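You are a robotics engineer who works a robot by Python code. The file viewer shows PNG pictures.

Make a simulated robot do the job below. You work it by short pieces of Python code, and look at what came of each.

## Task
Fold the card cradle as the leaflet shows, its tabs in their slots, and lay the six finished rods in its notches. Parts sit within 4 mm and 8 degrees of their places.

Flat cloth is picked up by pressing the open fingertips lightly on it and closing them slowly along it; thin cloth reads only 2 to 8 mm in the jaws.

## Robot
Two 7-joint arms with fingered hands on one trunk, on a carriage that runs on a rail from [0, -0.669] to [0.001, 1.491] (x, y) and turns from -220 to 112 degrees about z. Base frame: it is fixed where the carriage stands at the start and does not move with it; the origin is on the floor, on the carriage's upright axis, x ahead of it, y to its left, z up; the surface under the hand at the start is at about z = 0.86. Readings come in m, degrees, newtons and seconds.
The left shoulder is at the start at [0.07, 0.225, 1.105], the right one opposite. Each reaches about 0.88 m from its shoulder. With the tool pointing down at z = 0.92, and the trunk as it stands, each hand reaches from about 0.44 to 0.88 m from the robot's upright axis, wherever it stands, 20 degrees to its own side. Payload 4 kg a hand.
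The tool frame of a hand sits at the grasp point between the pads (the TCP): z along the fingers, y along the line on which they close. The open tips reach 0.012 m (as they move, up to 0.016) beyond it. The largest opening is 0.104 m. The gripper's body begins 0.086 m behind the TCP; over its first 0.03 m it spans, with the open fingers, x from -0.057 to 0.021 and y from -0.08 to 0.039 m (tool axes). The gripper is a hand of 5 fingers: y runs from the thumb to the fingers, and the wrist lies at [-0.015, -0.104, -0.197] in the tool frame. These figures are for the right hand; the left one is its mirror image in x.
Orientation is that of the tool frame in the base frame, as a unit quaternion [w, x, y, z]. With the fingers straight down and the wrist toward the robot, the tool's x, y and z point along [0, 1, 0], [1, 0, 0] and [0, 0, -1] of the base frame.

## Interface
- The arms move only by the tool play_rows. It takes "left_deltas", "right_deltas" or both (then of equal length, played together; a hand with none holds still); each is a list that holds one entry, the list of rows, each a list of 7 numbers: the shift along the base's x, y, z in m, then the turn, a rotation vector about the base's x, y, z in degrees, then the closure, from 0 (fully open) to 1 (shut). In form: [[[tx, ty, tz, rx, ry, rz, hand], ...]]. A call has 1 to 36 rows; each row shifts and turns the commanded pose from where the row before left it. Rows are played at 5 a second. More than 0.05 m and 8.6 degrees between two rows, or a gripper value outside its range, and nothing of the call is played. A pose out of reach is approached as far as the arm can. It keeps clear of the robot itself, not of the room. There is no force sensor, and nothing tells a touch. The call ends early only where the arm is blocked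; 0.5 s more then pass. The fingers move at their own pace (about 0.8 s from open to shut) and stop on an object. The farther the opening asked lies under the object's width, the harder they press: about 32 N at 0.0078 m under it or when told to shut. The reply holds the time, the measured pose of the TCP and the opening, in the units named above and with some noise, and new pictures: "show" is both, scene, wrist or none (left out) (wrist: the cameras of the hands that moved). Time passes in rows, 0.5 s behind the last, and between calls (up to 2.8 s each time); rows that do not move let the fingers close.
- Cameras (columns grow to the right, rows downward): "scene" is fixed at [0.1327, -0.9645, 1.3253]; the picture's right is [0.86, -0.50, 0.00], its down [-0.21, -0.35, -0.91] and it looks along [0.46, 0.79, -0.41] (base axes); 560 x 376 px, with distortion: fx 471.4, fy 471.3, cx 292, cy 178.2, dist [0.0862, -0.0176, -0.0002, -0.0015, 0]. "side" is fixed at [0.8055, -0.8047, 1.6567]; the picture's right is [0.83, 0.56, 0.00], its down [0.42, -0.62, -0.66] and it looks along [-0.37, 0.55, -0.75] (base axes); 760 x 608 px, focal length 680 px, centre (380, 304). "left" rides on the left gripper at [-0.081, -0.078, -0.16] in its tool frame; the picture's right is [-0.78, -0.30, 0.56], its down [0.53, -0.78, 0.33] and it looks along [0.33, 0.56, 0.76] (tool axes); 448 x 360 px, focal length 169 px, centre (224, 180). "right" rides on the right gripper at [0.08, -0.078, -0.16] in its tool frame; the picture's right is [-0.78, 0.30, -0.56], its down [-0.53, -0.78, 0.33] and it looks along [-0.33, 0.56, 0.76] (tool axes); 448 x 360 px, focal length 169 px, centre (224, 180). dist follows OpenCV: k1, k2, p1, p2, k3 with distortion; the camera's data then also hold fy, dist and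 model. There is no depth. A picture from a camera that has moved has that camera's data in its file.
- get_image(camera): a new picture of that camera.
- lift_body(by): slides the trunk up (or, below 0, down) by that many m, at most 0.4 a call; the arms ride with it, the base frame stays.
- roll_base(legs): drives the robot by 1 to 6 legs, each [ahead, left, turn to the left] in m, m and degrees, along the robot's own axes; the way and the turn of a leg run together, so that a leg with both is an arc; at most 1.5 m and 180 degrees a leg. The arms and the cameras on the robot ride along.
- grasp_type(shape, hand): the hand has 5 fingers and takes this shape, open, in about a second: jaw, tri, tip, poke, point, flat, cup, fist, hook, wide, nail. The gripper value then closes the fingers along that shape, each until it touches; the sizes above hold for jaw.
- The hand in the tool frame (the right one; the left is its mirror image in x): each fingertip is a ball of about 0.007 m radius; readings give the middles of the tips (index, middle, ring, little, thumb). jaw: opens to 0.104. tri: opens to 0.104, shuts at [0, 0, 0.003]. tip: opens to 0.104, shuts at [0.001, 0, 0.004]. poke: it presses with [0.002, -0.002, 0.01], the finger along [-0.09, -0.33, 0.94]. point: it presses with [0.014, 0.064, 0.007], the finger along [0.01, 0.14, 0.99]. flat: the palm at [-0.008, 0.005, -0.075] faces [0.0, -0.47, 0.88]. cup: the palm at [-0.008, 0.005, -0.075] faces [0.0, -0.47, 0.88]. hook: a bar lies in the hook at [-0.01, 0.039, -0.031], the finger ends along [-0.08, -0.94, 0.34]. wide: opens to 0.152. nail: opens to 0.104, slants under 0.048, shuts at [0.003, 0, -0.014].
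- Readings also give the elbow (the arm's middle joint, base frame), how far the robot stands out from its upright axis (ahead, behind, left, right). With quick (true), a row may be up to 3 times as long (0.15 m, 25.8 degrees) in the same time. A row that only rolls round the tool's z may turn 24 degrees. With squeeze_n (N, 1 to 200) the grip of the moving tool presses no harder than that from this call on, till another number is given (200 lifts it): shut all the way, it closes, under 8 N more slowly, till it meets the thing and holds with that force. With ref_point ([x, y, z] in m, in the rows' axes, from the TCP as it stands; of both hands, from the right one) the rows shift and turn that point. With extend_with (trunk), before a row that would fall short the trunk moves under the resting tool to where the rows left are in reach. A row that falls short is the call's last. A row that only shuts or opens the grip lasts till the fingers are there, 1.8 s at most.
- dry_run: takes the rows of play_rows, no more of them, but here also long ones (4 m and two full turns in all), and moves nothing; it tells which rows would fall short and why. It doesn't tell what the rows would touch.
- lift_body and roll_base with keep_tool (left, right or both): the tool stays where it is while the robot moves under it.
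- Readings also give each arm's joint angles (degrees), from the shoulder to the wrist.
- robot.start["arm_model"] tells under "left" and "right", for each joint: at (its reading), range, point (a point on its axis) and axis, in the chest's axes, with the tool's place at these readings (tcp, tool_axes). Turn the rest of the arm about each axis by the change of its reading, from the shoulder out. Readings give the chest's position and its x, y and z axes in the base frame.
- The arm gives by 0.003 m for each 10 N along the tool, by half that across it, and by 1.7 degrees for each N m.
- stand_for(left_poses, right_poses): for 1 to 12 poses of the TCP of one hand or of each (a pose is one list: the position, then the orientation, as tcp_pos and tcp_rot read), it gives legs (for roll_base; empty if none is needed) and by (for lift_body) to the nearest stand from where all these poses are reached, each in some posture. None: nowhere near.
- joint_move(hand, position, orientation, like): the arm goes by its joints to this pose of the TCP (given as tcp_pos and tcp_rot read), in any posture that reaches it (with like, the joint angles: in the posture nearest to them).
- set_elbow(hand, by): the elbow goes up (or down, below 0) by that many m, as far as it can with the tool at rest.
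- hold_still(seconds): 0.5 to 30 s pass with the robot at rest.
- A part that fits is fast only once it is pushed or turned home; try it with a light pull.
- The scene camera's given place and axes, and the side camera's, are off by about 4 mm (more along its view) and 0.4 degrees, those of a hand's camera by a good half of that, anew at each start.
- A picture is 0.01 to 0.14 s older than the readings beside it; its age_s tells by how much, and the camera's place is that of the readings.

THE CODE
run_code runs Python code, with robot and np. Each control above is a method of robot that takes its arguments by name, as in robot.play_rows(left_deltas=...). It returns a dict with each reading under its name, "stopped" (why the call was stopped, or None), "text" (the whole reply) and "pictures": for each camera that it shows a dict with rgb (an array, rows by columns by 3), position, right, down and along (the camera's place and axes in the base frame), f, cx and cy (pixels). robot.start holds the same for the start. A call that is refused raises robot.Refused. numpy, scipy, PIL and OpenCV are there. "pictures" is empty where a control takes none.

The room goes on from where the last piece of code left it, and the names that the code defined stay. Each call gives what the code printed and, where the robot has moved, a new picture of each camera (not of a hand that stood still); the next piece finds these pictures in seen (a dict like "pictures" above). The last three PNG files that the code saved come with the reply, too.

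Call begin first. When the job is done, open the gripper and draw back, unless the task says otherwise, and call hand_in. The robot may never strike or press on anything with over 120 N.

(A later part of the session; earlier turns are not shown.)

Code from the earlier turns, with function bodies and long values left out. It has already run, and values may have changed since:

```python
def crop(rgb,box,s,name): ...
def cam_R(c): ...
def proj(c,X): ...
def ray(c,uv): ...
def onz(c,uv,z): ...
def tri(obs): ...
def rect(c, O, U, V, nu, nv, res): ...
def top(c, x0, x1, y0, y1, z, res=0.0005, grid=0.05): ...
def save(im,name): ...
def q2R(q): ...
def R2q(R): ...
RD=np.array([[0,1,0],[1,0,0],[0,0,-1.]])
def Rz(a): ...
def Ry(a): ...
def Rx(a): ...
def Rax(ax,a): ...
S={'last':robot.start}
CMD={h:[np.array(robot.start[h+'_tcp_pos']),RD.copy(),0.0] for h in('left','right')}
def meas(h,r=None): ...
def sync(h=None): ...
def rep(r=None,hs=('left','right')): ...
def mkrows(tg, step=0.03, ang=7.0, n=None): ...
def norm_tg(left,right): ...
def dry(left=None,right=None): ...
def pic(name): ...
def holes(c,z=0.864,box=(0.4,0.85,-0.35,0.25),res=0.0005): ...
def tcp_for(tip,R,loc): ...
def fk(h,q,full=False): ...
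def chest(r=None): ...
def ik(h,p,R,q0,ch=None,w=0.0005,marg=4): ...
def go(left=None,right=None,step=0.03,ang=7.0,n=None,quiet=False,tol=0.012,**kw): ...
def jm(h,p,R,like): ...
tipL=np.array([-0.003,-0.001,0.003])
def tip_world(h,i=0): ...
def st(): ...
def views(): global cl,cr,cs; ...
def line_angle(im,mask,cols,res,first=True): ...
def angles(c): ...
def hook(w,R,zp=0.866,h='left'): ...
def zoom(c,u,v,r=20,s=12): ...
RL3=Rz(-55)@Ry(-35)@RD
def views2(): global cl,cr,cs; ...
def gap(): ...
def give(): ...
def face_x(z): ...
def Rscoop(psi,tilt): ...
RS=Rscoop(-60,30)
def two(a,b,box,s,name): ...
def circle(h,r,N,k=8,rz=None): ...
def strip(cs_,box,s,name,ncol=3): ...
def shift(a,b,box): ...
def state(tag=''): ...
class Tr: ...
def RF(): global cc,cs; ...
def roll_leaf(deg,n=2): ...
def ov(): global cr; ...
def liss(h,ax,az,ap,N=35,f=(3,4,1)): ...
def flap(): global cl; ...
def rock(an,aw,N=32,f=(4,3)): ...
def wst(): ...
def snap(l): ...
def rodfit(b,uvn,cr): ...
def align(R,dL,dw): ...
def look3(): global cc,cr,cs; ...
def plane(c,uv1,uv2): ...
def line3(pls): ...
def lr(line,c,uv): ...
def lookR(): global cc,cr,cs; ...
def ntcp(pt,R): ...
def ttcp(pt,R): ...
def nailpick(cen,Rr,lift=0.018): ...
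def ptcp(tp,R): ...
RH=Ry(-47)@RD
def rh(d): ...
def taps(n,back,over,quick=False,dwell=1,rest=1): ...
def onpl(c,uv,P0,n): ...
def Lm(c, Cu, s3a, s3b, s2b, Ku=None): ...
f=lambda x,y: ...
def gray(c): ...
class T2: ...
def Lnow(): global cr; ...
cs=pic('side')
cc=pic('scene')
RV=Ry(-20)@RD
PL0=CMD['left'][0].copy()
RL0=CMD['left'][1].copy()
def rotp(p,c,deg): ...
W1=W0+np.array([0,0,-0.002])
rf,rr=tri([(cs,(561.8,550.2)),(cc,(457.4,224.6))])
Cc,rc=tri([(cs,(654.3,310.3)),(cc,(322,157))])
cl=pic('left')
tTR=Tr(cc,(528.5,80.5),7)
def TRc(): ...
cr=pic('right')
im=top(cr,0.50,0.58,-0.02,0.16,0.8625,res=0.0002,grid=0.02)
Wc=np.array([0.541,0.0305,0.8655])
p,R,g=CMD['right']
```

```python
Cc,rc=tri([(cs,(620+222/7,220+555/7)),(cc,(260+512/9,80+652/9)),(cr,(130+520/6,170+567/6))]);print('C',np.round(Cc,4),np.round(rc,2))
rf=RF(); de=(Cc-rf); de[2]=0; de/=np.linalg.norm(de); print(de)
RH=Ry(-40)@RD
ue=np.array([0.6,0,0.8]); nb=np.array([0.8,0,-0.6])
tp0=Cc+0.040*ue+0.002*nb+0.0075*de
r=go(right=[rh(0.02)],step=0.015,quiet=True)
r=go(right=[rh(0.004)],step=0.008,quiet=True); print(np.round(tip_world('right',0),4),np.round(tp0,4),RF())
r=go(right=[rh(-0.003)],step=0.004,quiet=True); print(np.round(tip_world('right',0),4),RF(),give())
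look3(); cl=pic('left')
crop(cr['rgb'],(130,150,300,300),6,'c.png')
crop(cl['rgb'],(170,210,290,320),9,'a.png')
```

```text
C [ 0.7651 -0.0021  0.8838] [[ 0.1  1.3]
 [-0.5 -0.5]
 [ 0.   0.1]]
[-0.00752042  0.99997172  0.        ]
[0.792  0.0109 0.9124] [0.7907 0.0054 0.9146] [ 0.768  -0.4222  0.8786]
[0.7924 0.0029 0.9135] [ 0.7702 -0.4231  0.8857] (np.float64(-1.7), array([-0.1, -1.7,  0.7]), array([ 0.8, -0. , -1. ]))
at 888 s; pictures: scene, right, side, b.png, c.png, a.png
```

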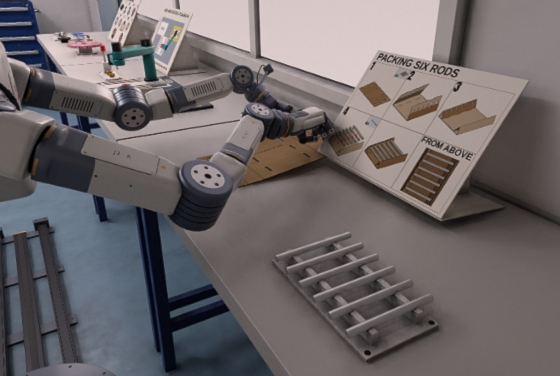

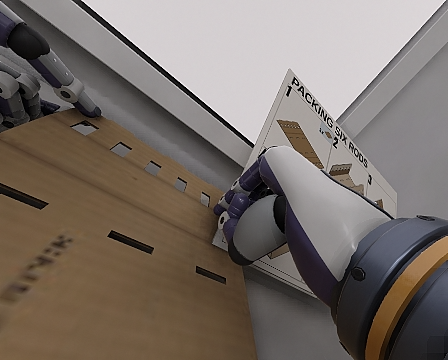

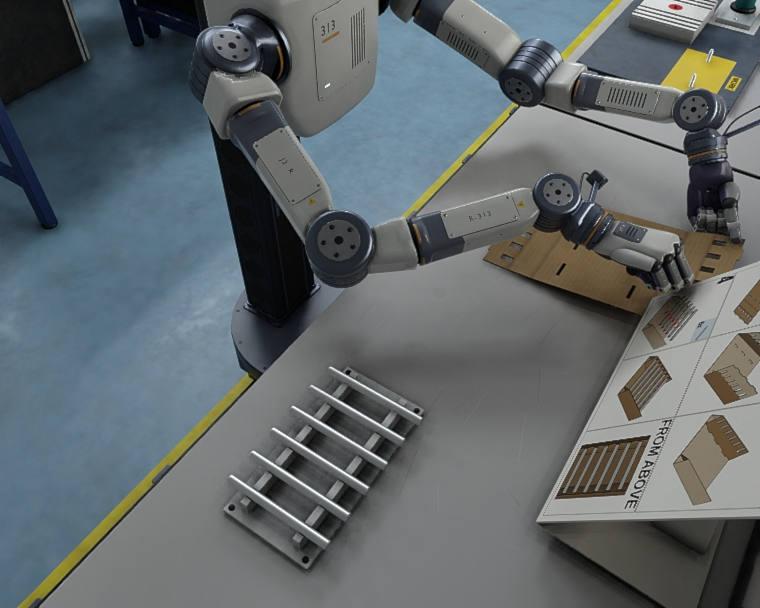

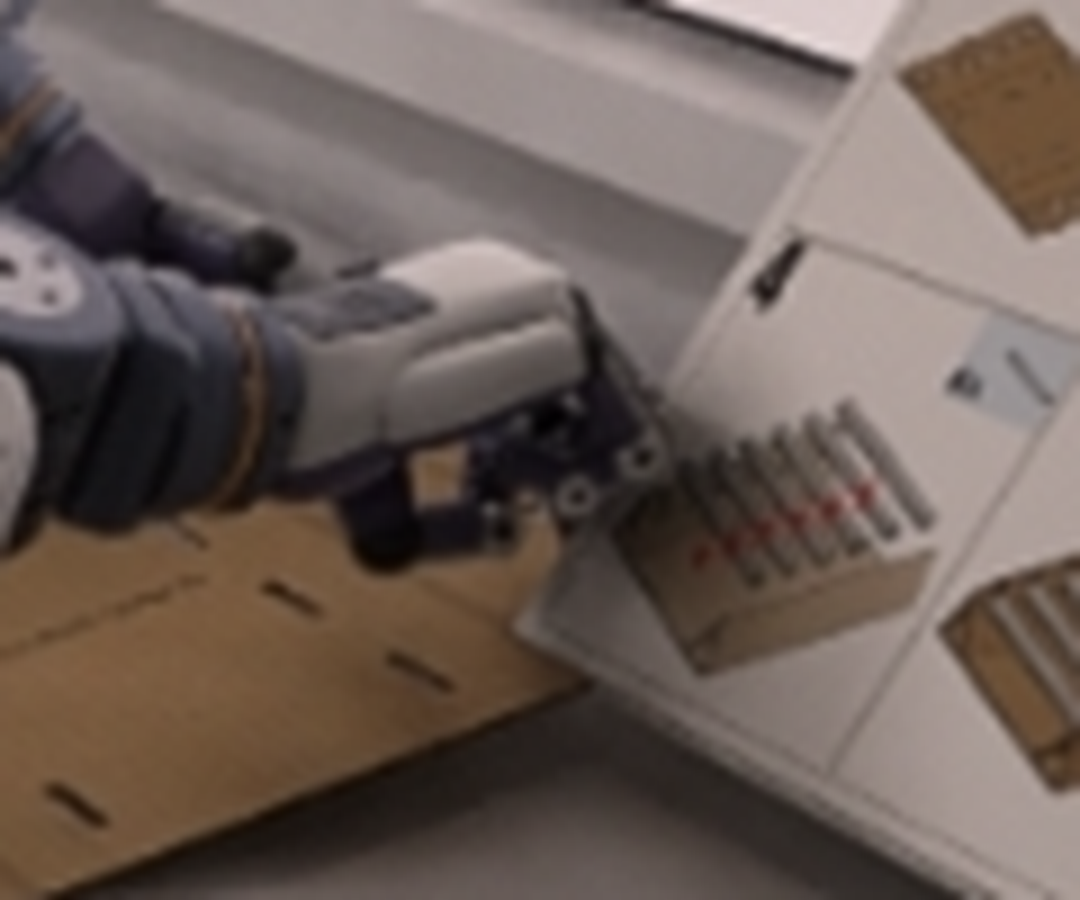

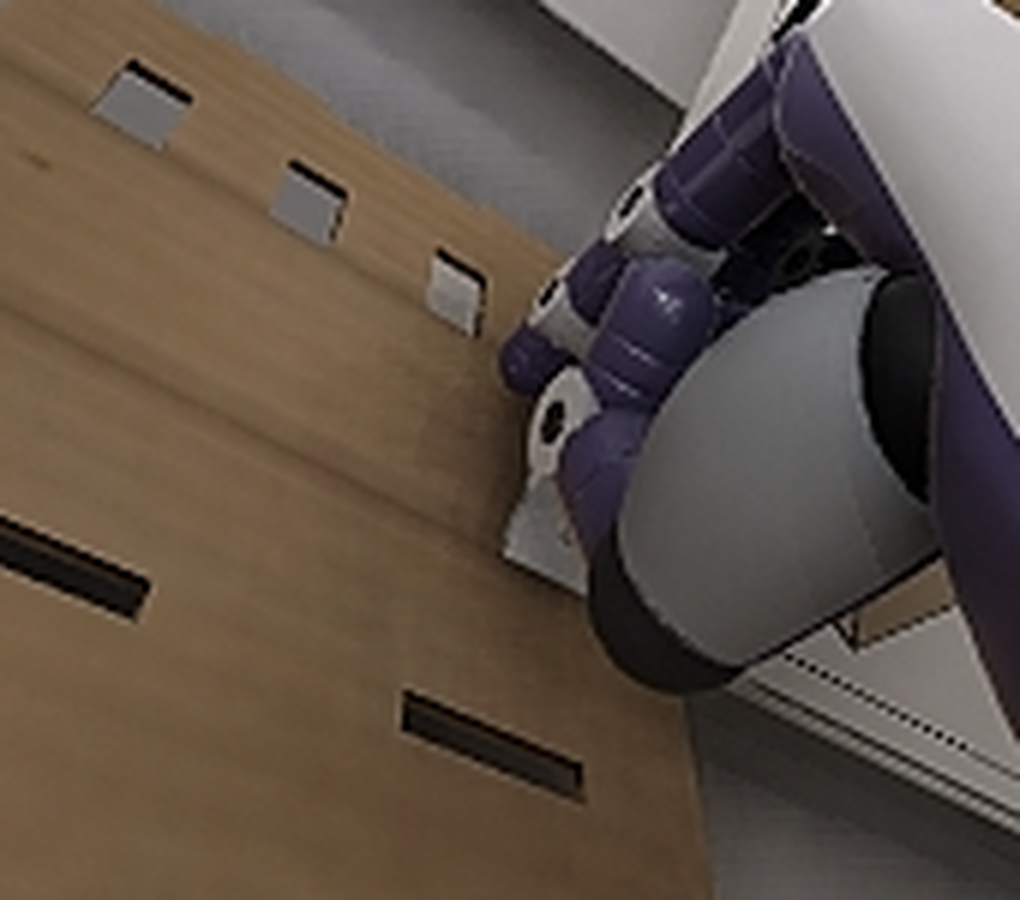

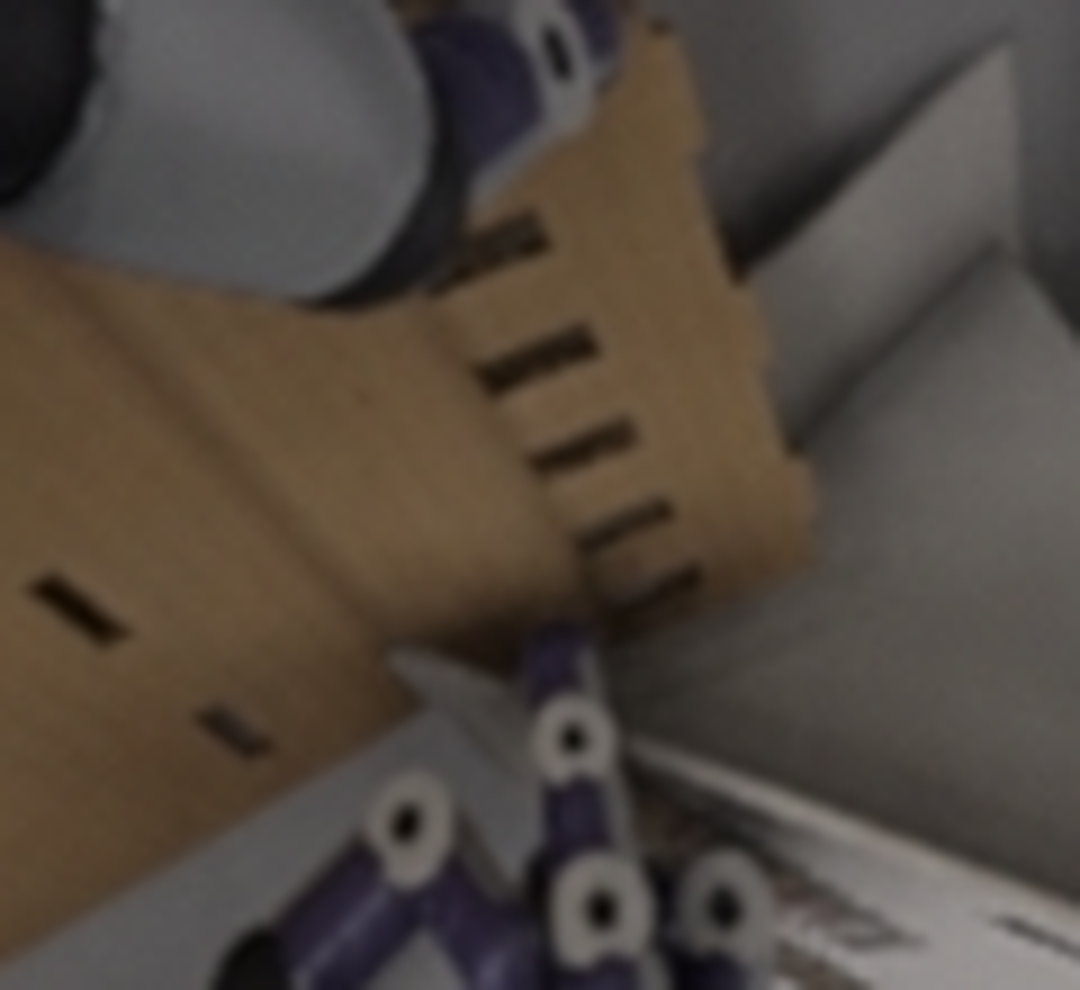

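```python
kC=T2(cr,(130+505/6,150+555/6),4); k3a=T2(cr,(130+403/6,150+692/6),6); k3b=T2(cr,(130+582/6,150+763/6),6); k2b=T2(cr,(130+149/6,150+583/6),7)
def mv(h,d,n=1,**kw):
    p,R,g=CMD[h]; return go(**{h:(p+np.array(d),R,g)},n=n,quiet=True,tol=0.02,**kw)
def rpt(tag=''):
    g=give(); L=Lnow(); a,b=meas('left')[0],meas('right')[0]
    print(tag,'L',L[0],L[2],'Cz',L[1][2],'give',g[0],g[1],g[2],'dy %.1f'%((a[1]-b[1])*1000),'tip',np.round(tip_world('right',0),4))
    return g[0],L[0]
rpt('0')
for i in range(8):
    mv('left',0.002*de); g,L=rpt(i)
    if g<-8.5: break
for i in range(7):
    mv('right',[0.0004,0,-0.001]); rpt('dn%d'%i)
cl=pic('left'); crop(cl['rgb'],(170,210,290,320),9,'a.png'); crop(cr['rgb'],(130,150,300,300),6,'c.png')
```

```text
0 L -1.35 0.96 Cz 0.8899 give -1.7 [-0.1 -1.7  0.7] [ 0.8 -0.  -1. ] dy 168.8 tip [0.7924 0.0029 0.9135]
0 L -1.2 0.96 Cz 0.89 give -4.8 [ 1.1 -4.3 -0.7] [ 0.8  0.5 -0.6] dy 167.7 tip [0.7922 0.0028 0.9149]
1 L -1.35 0.96 Cz 0.8894 give -4.8 [-1.4 -3.  -0.2] [ 0.5  1.8 -2.4] dy 169.7 tip [0.7919 0.0041 0.9131]
2 L -1.25 0.97 Cz 0.8891 give -7.3 [-0.7 -4.6  0.1] [ 1.7  2.7 -1.9] dy 169.2 tip [0.7931 0.005  0.9136]
3 L -1.55 0.96 Cz 0.8902 give -9.8 [-0.5 -5.7 -1.1] [ 1.4  4.1 -1.7] dy 168.7 tip [0.7928 0.0064 0.9138]
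dn0 L -1.25 0.97 Cz 0.8902 give -9.9 [-0.5 -5.7 -1. ] [ 1.2  4.2 -0.8] dy 168.6 tip [0.793  0.0065 0.9137]
dn1 L -1.25 0.97 Cz 0.8871 give -8.1 [-0.6 -5.4 -1. ] [ 0.9  2.7 -1.4] dy 170.4 tip [0.7931 0.005  0.9121]
dn2 L -1.7 0.97 Cz 0.8863 give -8.2 [-0.6 -5.2 -1. ] [ 1.3  3.  -0.5] dy 170.3 tip [0.793  0.0062 0.9109]
dn3 L -1.6 0.97 Cz 0.8886 give -8.0 [-0.6 -4.9 -0.3] [1.2 3.1 0.1] dy 170.5 tip [0.7934 0.0063 0.9105]
dn4 L -1.4 0.97 Cz 0.8888 give -7.9 [-0.5 -4.8 -0.2] [0.9 3.1 1. ] dy 170.6 tip [0.7935 0.0063 0.9104]
dn5 L -1.8 0.97 Cz 0.8877 give -7.8 [-0.7 -4.8  0.1] [-0.8  3.   2.1] dy 170.7 tip [0.7922 0.0062 0.9105]
dn6 L -1.8 0.96 Cz 0.8876 give -7.8 [-0.8 -4.8  0.2] [-0.8  3.   3. ] dy 170.7 tip [0.7926 0.0062 0.9104]
at 893 s; pictures: scene, right, left, side, a.png, c.png
```

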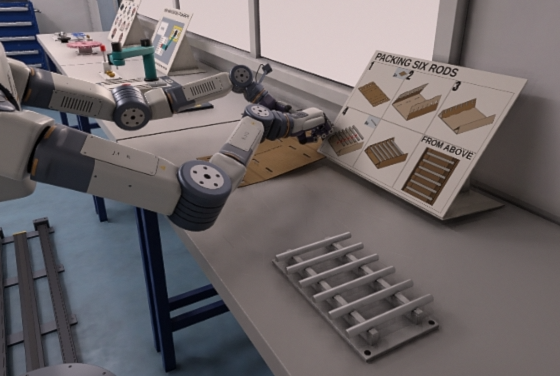

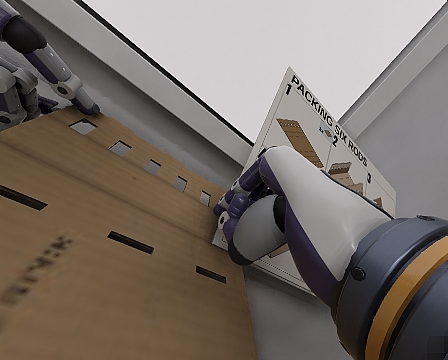

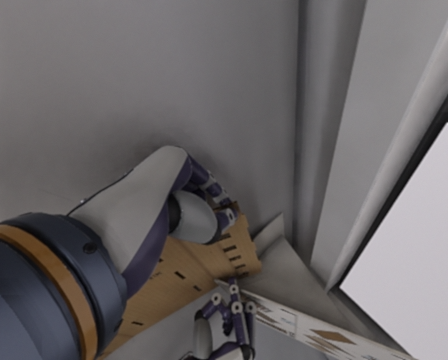

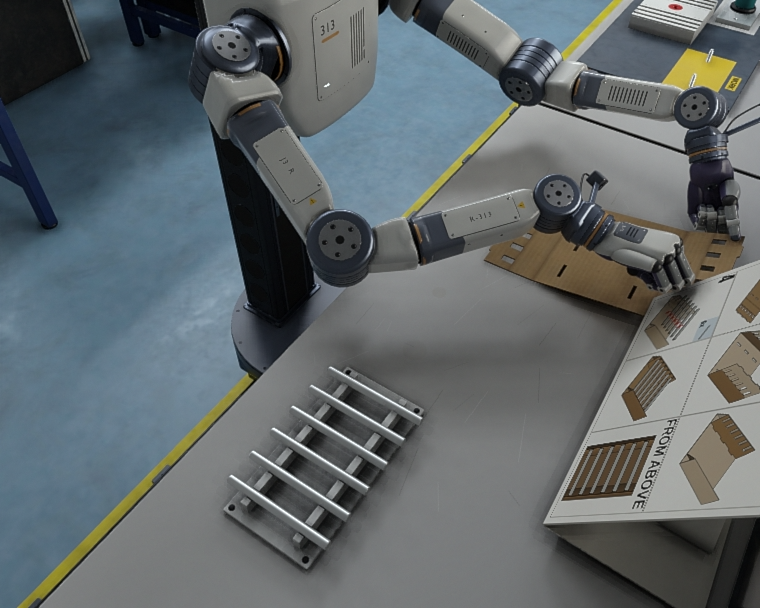

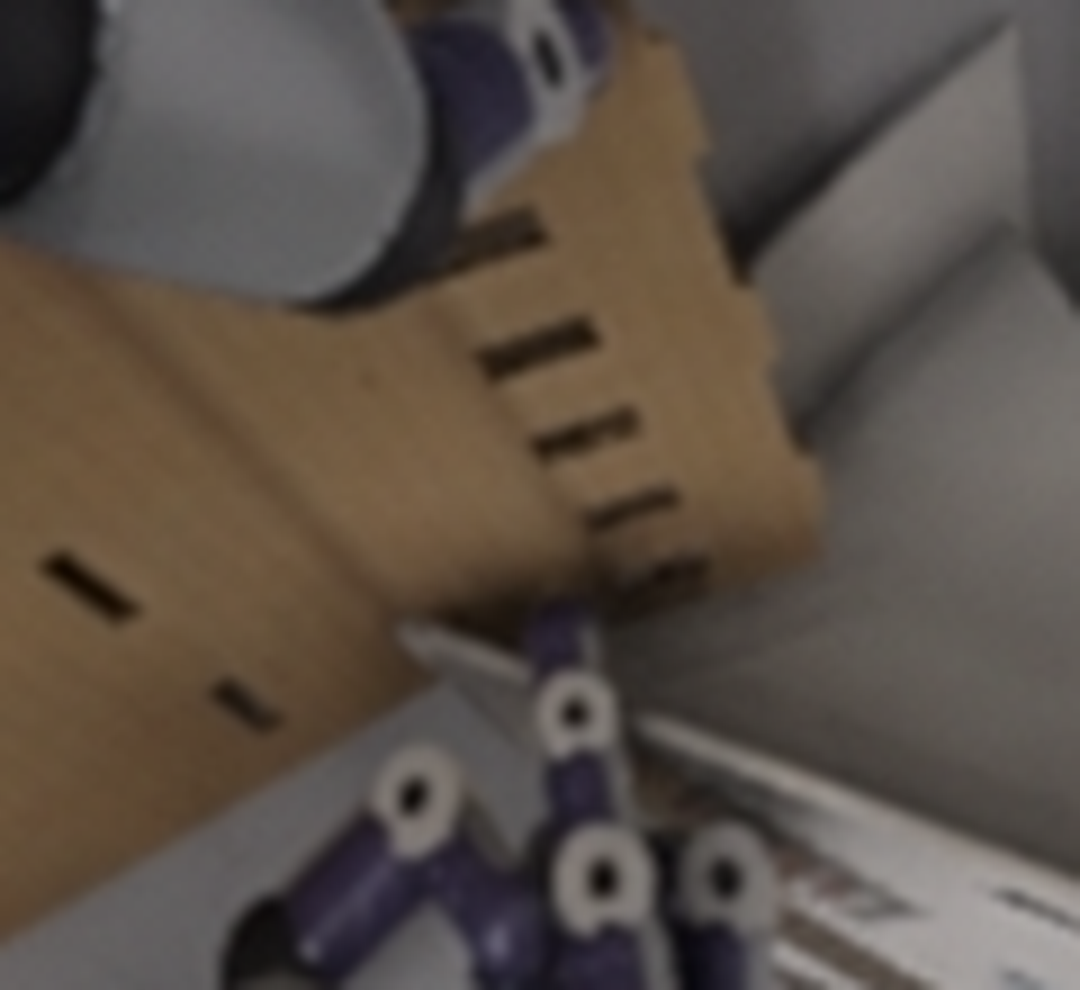

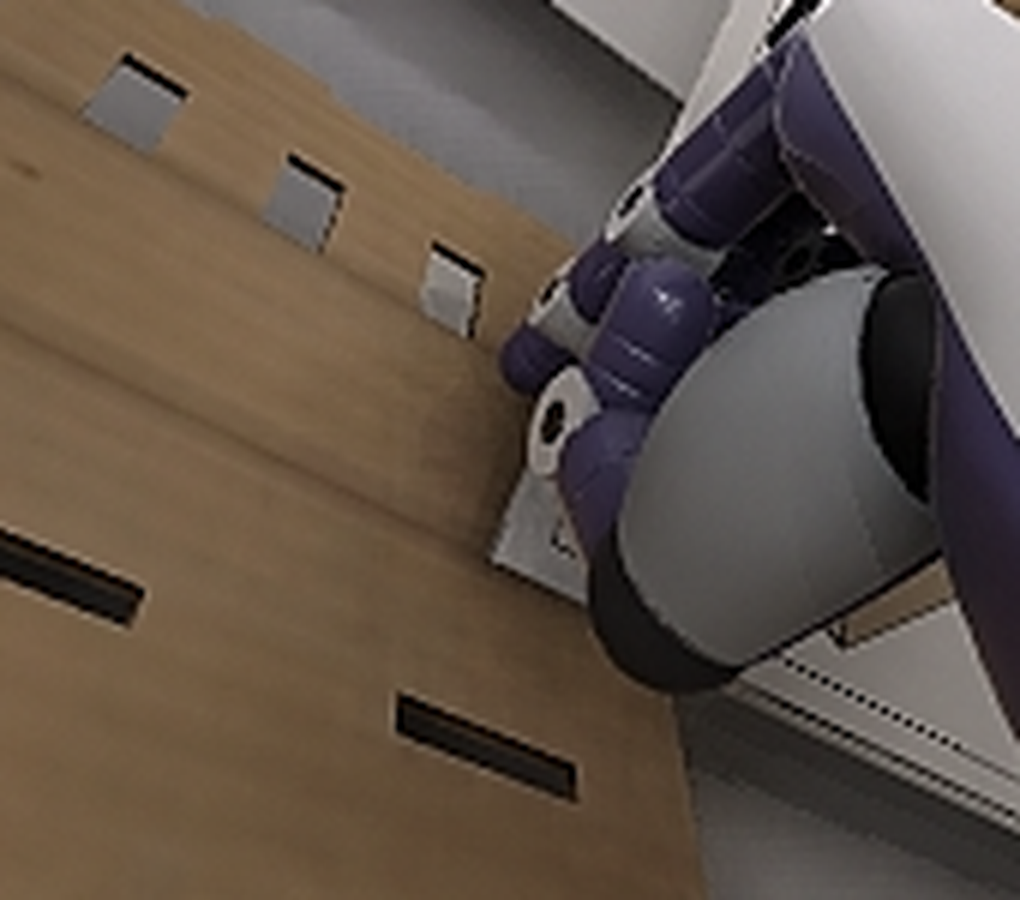

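```python
mv('right',[-0.001,0,0.003]); mv('left',0.002*de); rpt('start')
def tiltR(deg,n=1):
    p,R,g=CMD['right']; c=p+R@np.array([0.002,0,0.003])-0.003*nb; R2=Ry(deg)@R
    return go(right=(c+Ry(deg)@(p-c),R2,g),n=n,quiet=True,tol=0.02)
ims=[]
for i in range(9):
    tiltR(-2); rpt('t%d'%i); cl=pic('left'); ims.append(cl)
    if give()[2][2]>4.5: break
strip(ims,(190,240,270,330),4,'a.png',3); crop(cr['rgb'],(130,150,300,300),6,'c.png')
```

```text
start L -1.5 0.97 Cz 0.8881 give -9.0 [-0.6 -5.9  0.7] [ 0.   3.1 -0. ] dy 171.5 tip [0.7933 0.0058 0.9112]
t0 L -0.85 0.94 Cz 0.8883 give -8.9 [-0.3 -5.7  1.1] [-0.2  3.2 -0.2] dy 171.6 tip [0.7932 0.0059 0.9112]
t1 L -1.05 0.91 Cz 0.8889 give -8.4 [-0.4 -5.4  1.2] [ 0.1  3.  -0.2] dy 172.1 tip [0.792  0.0065 0.9111]
t2 L -1.35 0.86 Cz 0.8871 give -8.5 [-0.4 -5.4  1. ] [ 1.1  3.1 -0.9] dy 172.0 tip [0.7936 0.005  0.91  ]
t3 L -0.8 0.71 Cz 0.8872 give -8.3 [-0.5 -5.4  1.1] [ 1.6  2.9 -2.2] dy 172.2 tip [0.7961 0.0053 0.9104]
t4 L -0.8 0.68 Cz 0.8877 give -8.0 [-0.5 -5.4  1. ] [ 1.9  2.6 -1.9] dy 172.5 tip [0.7937 0.0055 0.9099]
t5 L -0.5 0.62 Cz 0.8867 give -8.1 [-1.  -6.1  1. ] [ 2.5  2.  -1.9] dy 172.4 tip [0.7886 0.0069 0.9058]
t6 L -0.7 0.41 Cz 0.887 give -8.9 [-1.1 -6.   1. ] [-1.   2.9 -1.9] dy 171.6 tip [0.7853 0.0078 0.9056]
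t7 L 3.65 0.48 Cz 0.8998 give -9.1 [-1.1 -5.7  1. ] [-1.   3.4 -1.8] dy 171.4 tip [0.785  0.0073 0.9053]
t8 L 6.2 0.67 Cz 0.9023 give -7.0 [ 0.3 -3.7  0.4] [2.3 3.3 0. ] dy 173.5 tip [0.7885 0.0075 0.9072]
at 900 s; pictures: scene, right, side, a.png, c.png
```

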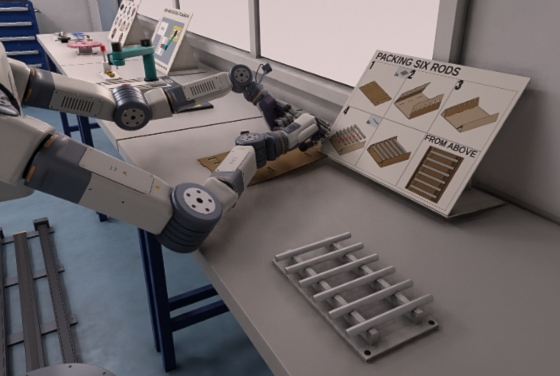

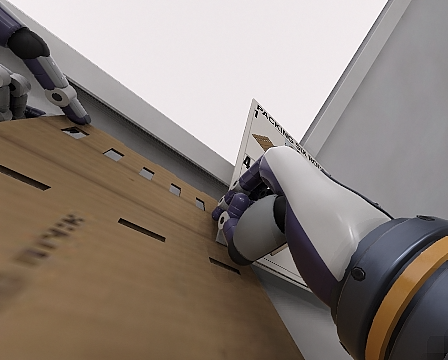

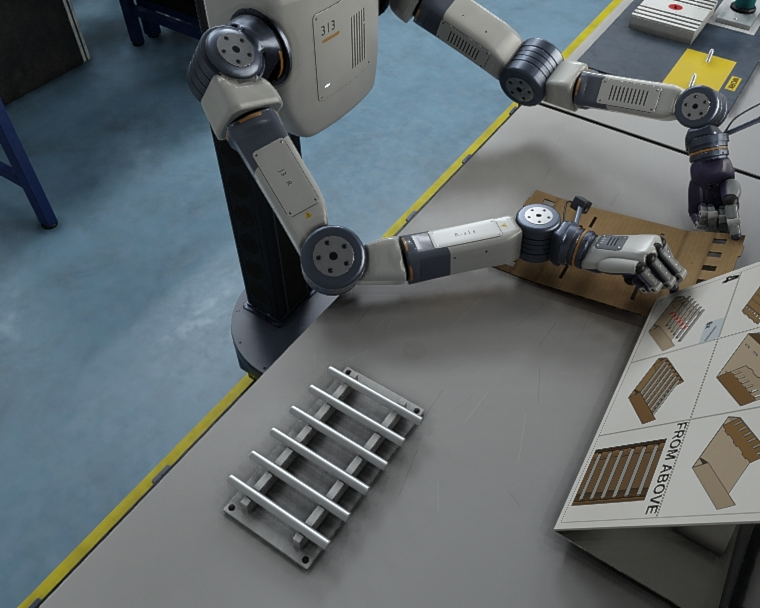

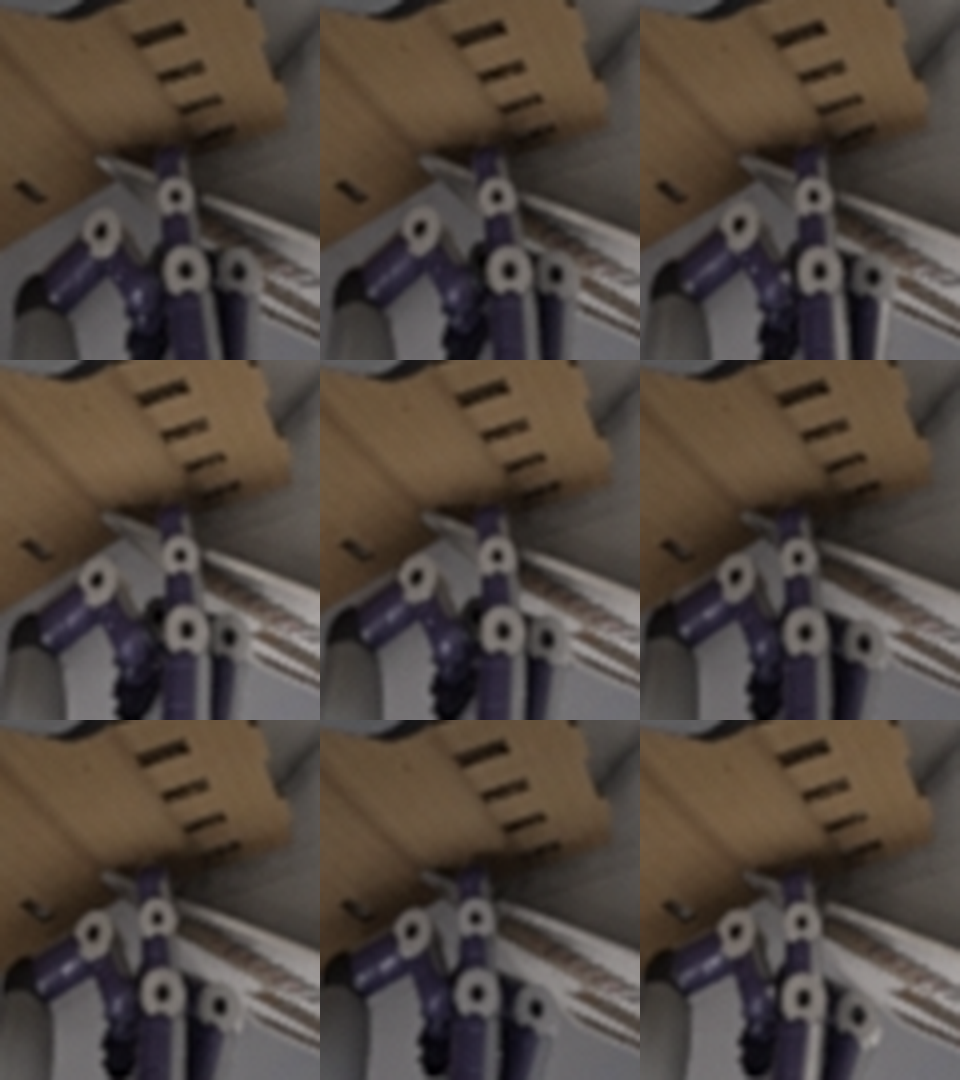

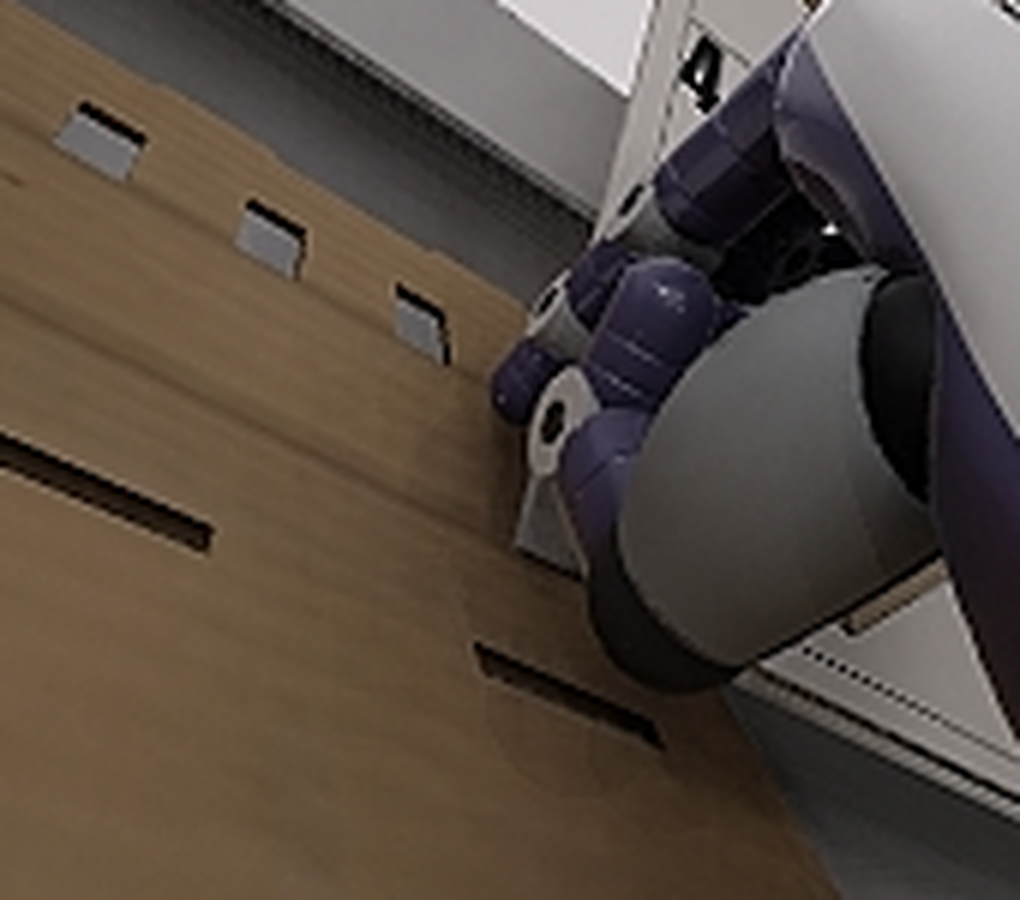

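```python
rep(); print(S['last']['right_fingertips'])
p,R=meas('right')[:2]; print('wrist',np.round(p+R@np.array([-0.015,-0.104,-0.197]),3))
cl=pic('left'); cc=pic('scene')
crop(cl['rgb'],(190,240,290,330),10,'a.png'); crop(cc['rgb'],(160,100,360,260),6,'b.png')
```

```text
left p [0.8323 0.1772 0.9095] err mm [ 0.3 -3.7  0.4] rot err [-0.7  0.1 -0.4] w 0.0067 q [63.8, 6.4, -18.6, 41.0, 51.0, -63.2, 109.8] elb [0.3802, 0.3462, 0.9726]
right p [0.7928 0.0037 0.913 ] err mm [2.3 3.3 0. ] rot err [0.1 0.1 0.6] w 0.0 q [54.4, 20.4, -62.9, 76.4, -39.1, -46.2, 90.7] elb [0.3375, -0.235, 0.9245]
t 899.9 stopped None chest [0.0003, 0.091, 1.1067]
[[0.0038, -0.0072, -0.0005], [-0.009, -0.005, -0.0471], [-0.0245, -0.007, -0.0547], [-0.0379, -0.009, -0.0606], [0.0062, -0.0028, -0.041]]
wrist [ 0.571 -0.014  0.93 ]
at 900 s; pictures: a.png, b.png
```

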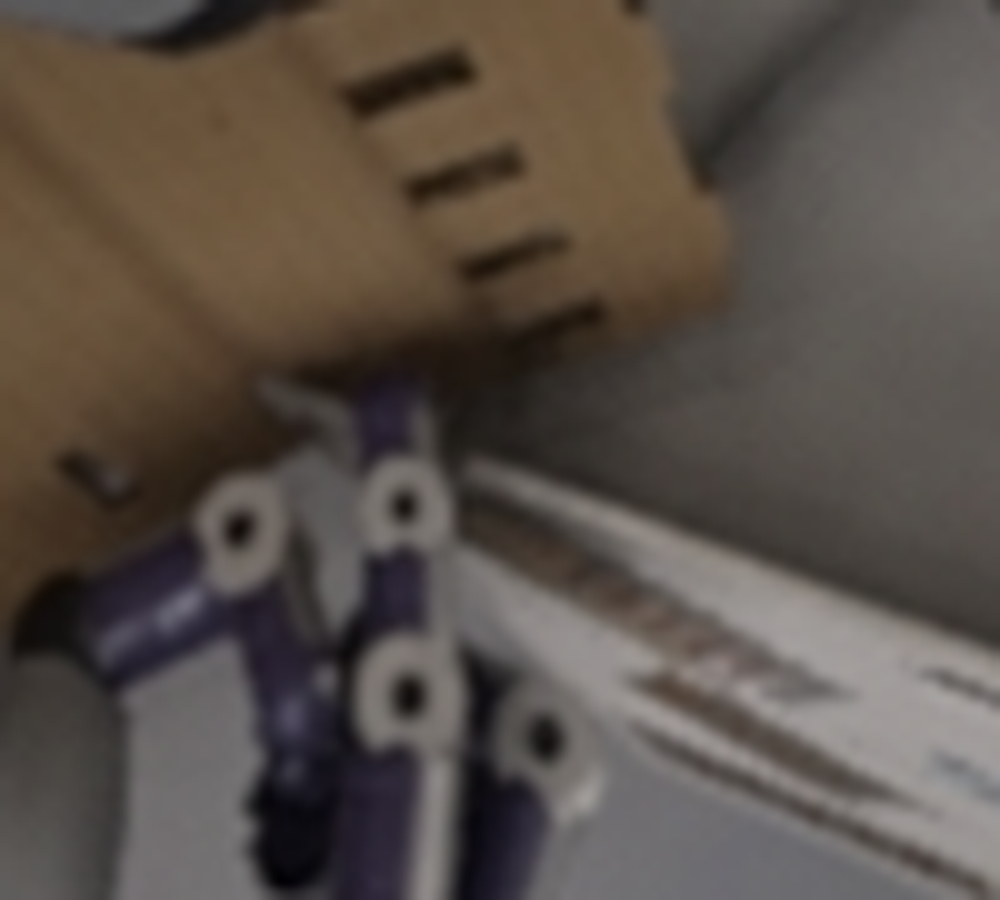

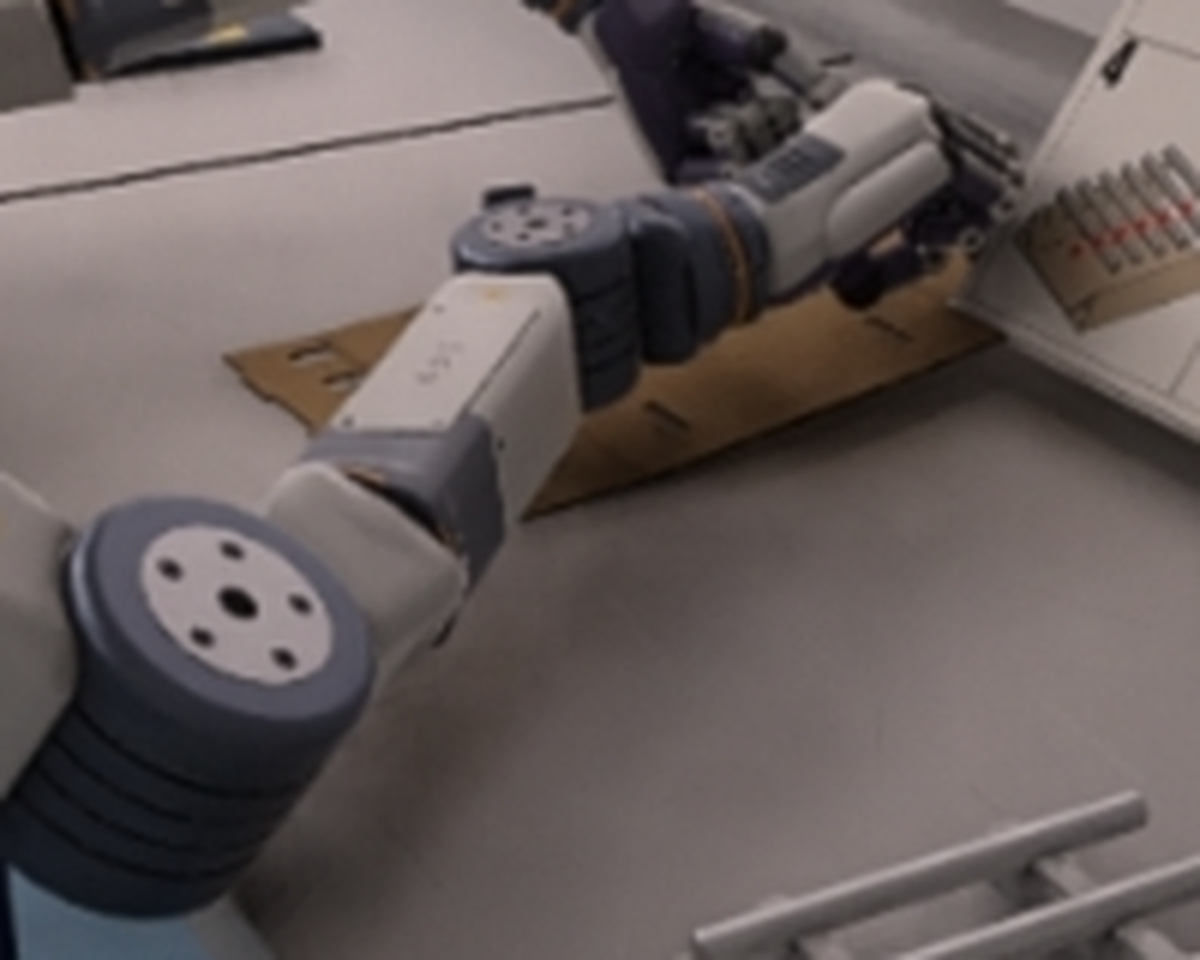

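```python
tiltR(6,3)
def rp2(tag=''):
    g=give(); a,b=meas('left')[0],meas('right')[0]
    print(tag,'give',g[0],g[1],g[2],'dy %.1f'%((a[1]-b[1])*1000),'tip',np.round(tip_world('right',0),4),'RF',RF())
    return g[0]
tRFs=Tr(pic('side'),(555,529.5)); tRFc=Tr(pic('scene'),(446.5,217))
rp2('a'); mv('left',0.002*de); rp2('b')
cr0=pic('right')
def dither(h,v,N=17,k=1):
    rows=[]; g=CMD[h][2]; v=np.array(v,float)
    for i in range(N):
        for j in range(k): rows.append(list(v/k)+[0,0,0,g])
        for j in range(k): rows.append(list(-v/k)+[0,0,0,g])
    r=robot.play_rows(**{h+'_deltas':[rows]}); S['last']=r
    if r['stopped']: print('STOP',r['stopped']); sync(h) if 'sync' in globals() else None
nwl=np.array([-0.37,0,0.93])
dither('left',0.010*nwl,9,2); rp2('left10')
dither('right',-0.005*nwl,9,2); rp2('right5')
dither('right',-0.008*nwl,17,1); rp2('right8')
cr=pic('right'); two(cr0,cr,(130,170,270,300),4.5,'c.png')
cl=pic('left'); crop(cl['rgb'],(190,240,290,330),10,'a.png')
```

```text
a give -7.2 [-0.2 -4.1  0.4] [ 1.5  3.1 -0.8] dy 173.3 tip [0.7877 0.0064 0.9082] RF [ 0.7929 -0.418   0.8831]
b give -8.6 [-0.1 -5.6  0.3] [ 1.6  3.  -0.5] dy 173.9 tip [0.7866 0.0075 0.9066] RF [ 0.7931 -0.4176  0.8829]
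left10 give -9.1 [-2.2 -4.1  1.2] [-0.8  5.  -1.2] dy 173.4 tip [0.7855 0.0092 0.9058] RF [ 0.7945 -0.4162  0.8828]
right5 give -7.6 [-1.8 -4.1  1. ] [ 0.3  3.5 -2.9] dy 174.9 tip [0.7862 0.0079 0.9052] RF [ 0.7943 -0.4163  0.8828]
right8 give -10.8 [-2.4 -5.7  0.7] [-0.1  5.1 -2.9] dy 171.7 tip [0.787  0.0089 0.9062] RF [ 0.7938 -0.4165  0.8827]
at 925 s; pictures: scene, right, side, c.png, a.png
```

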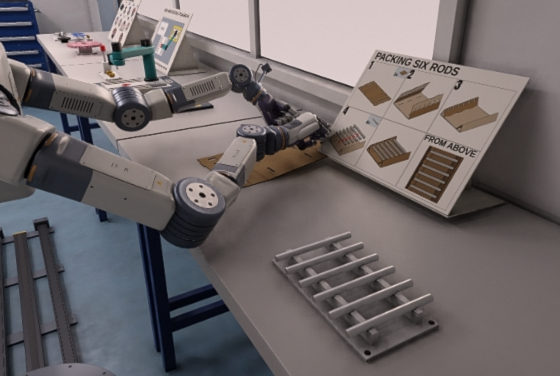

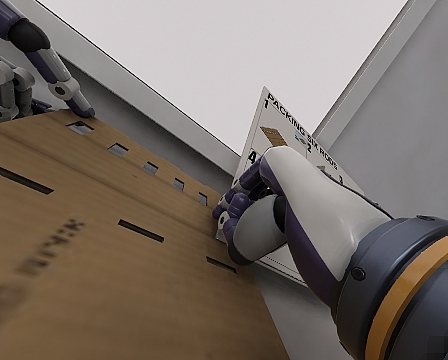

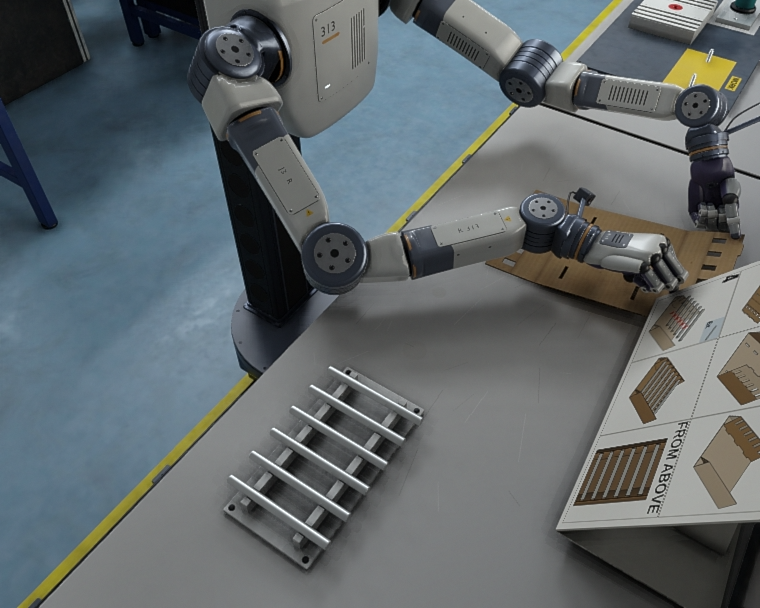

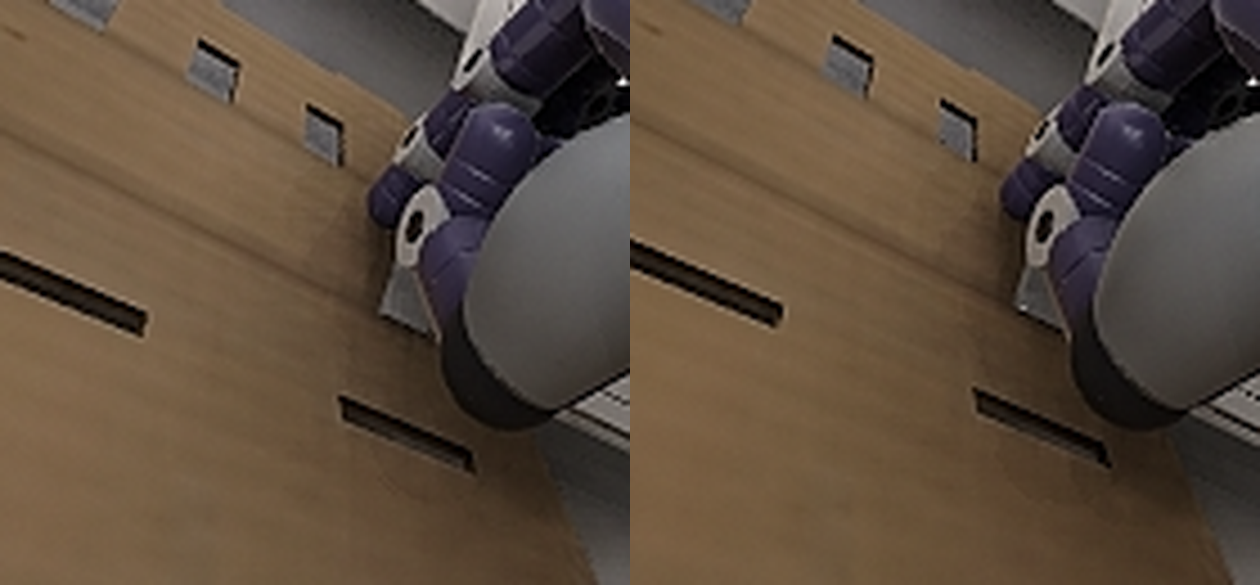

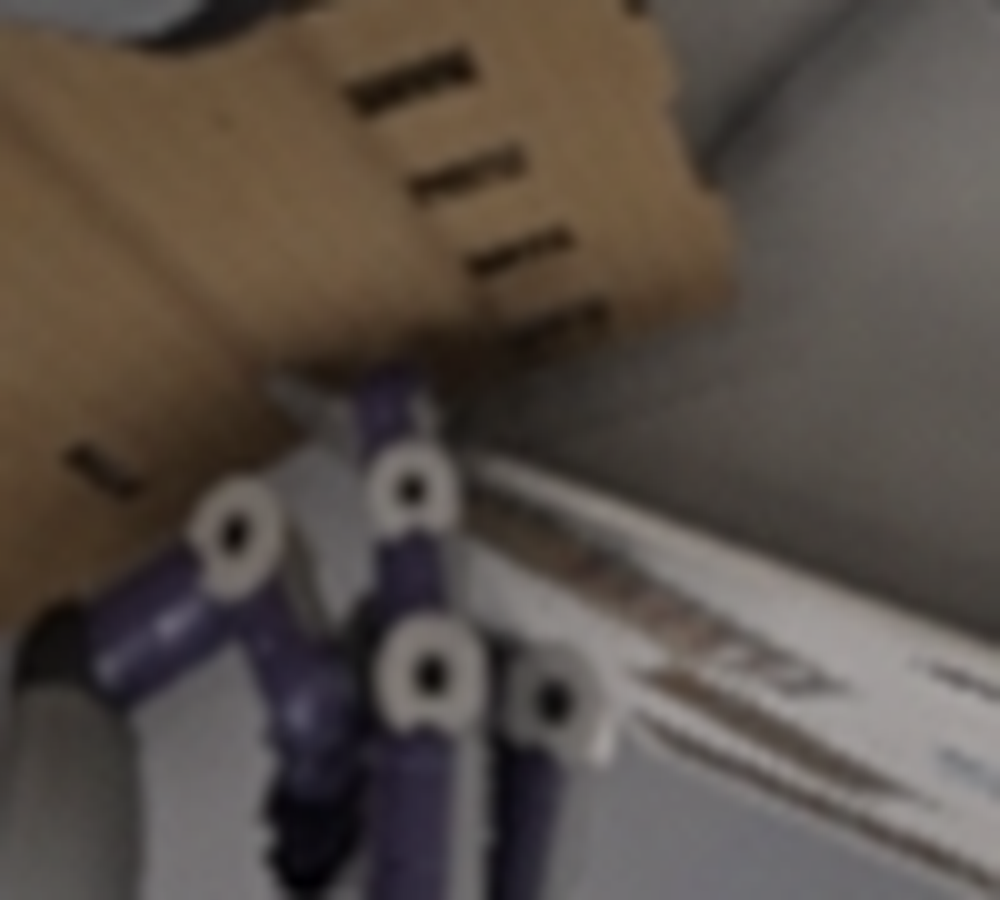

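```python
mv('left',-0.009*de,3)
p,R,g=CMD['right']
r=go(right=[(p+0.012*de+np.array([-0.002,0,0.004]),R,0),(p+0.014*de+np.array([-0.04,0,0.04]),Ry(-42)@RD,0),(np.array([0.66,-0.12,0.99]),Ry(-25)@RD,0)],step=0.015,quiet=True,tol=0.02)
p,R,g=CMD['left']
r=go(left=(p,R,0.78),n=4,quiet=True); print(r['left_gripper_width'],r['left_fingertips'])
if r['left_gripper_width']>0.015:
    r=go(left=[(p+0.035*de,R,0.78),(p+0.05*de+np.array([-0.03,0,0.04]),R,0.78),(np.array([0.68,0.24,1.02]),RS,0.78)],step=0.02)
    S['last']=robot.grasp_type(shape='poke',hand='left'); CMD['left'][2]=0.0
print(RF())
for q0 in ([70,20,-60,80,40,-60,30],[65,27,-45,64,97,-47,-44]):
    print(ik('left',tcp_for([0.76,0.08,0.96],RL3,tipL),RL3,q0), ik('left',tcp_for([0.785,0.0,0.905],RL3,tipL),RL3,q0))
```

```text
0.0199 [[-0.0007, 0.0179, 0.0043], [0.0084, -0.0036, -0.0478], [0.0253, -0.0074, -0.0572], [0.0359, -0.0091, -0.0624], [0.0001, -0.0191, 0.003]]
left p [0.6805 0.2384 1.0197] err mm [ 0.5 -1.6 -0.3] rot err [-0.   0.   0.2] w 0.0219 q [68.2, 18.7, -23.6, 75.0, 56.2, -113.8, 151.6] elb [0.3792, 0.4149, 1.0007]
t 934.5 stopped None chest [-0.0006, 0.0895, 1.1033]
[ 0.7915 -0.4213  0.8759]
(array([ 63.5,  11.2, -35.9,  58.6,  79.4, -48.6, -39.3]), np.float64(0.0), np.float64(0.0), array([0.377, 0.369, 0.968])) (array([ 65.9,  -3.3, -32.6,  37. ,  79.5, -42. , -53.8]), np.float64(0.0), np.float64(0.0), array([0.386, 0.284, 0.981]))
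(array([ 68.3,  16.2, -49.7,  58.6,  91.3, -41.4, -38.5]), np.float64(0.0), np.float64(0.0), array([0.381, 0.395, 0.993])) (array([ 69.2,   0.6, -48.2,  37. ,  94.6, -36.6, -53.4]), np.float64(0.0), np.float64(0.0), array([0.392, 0.303, 0.995]))
at 936 s; pictures: scene, right, left, side
```

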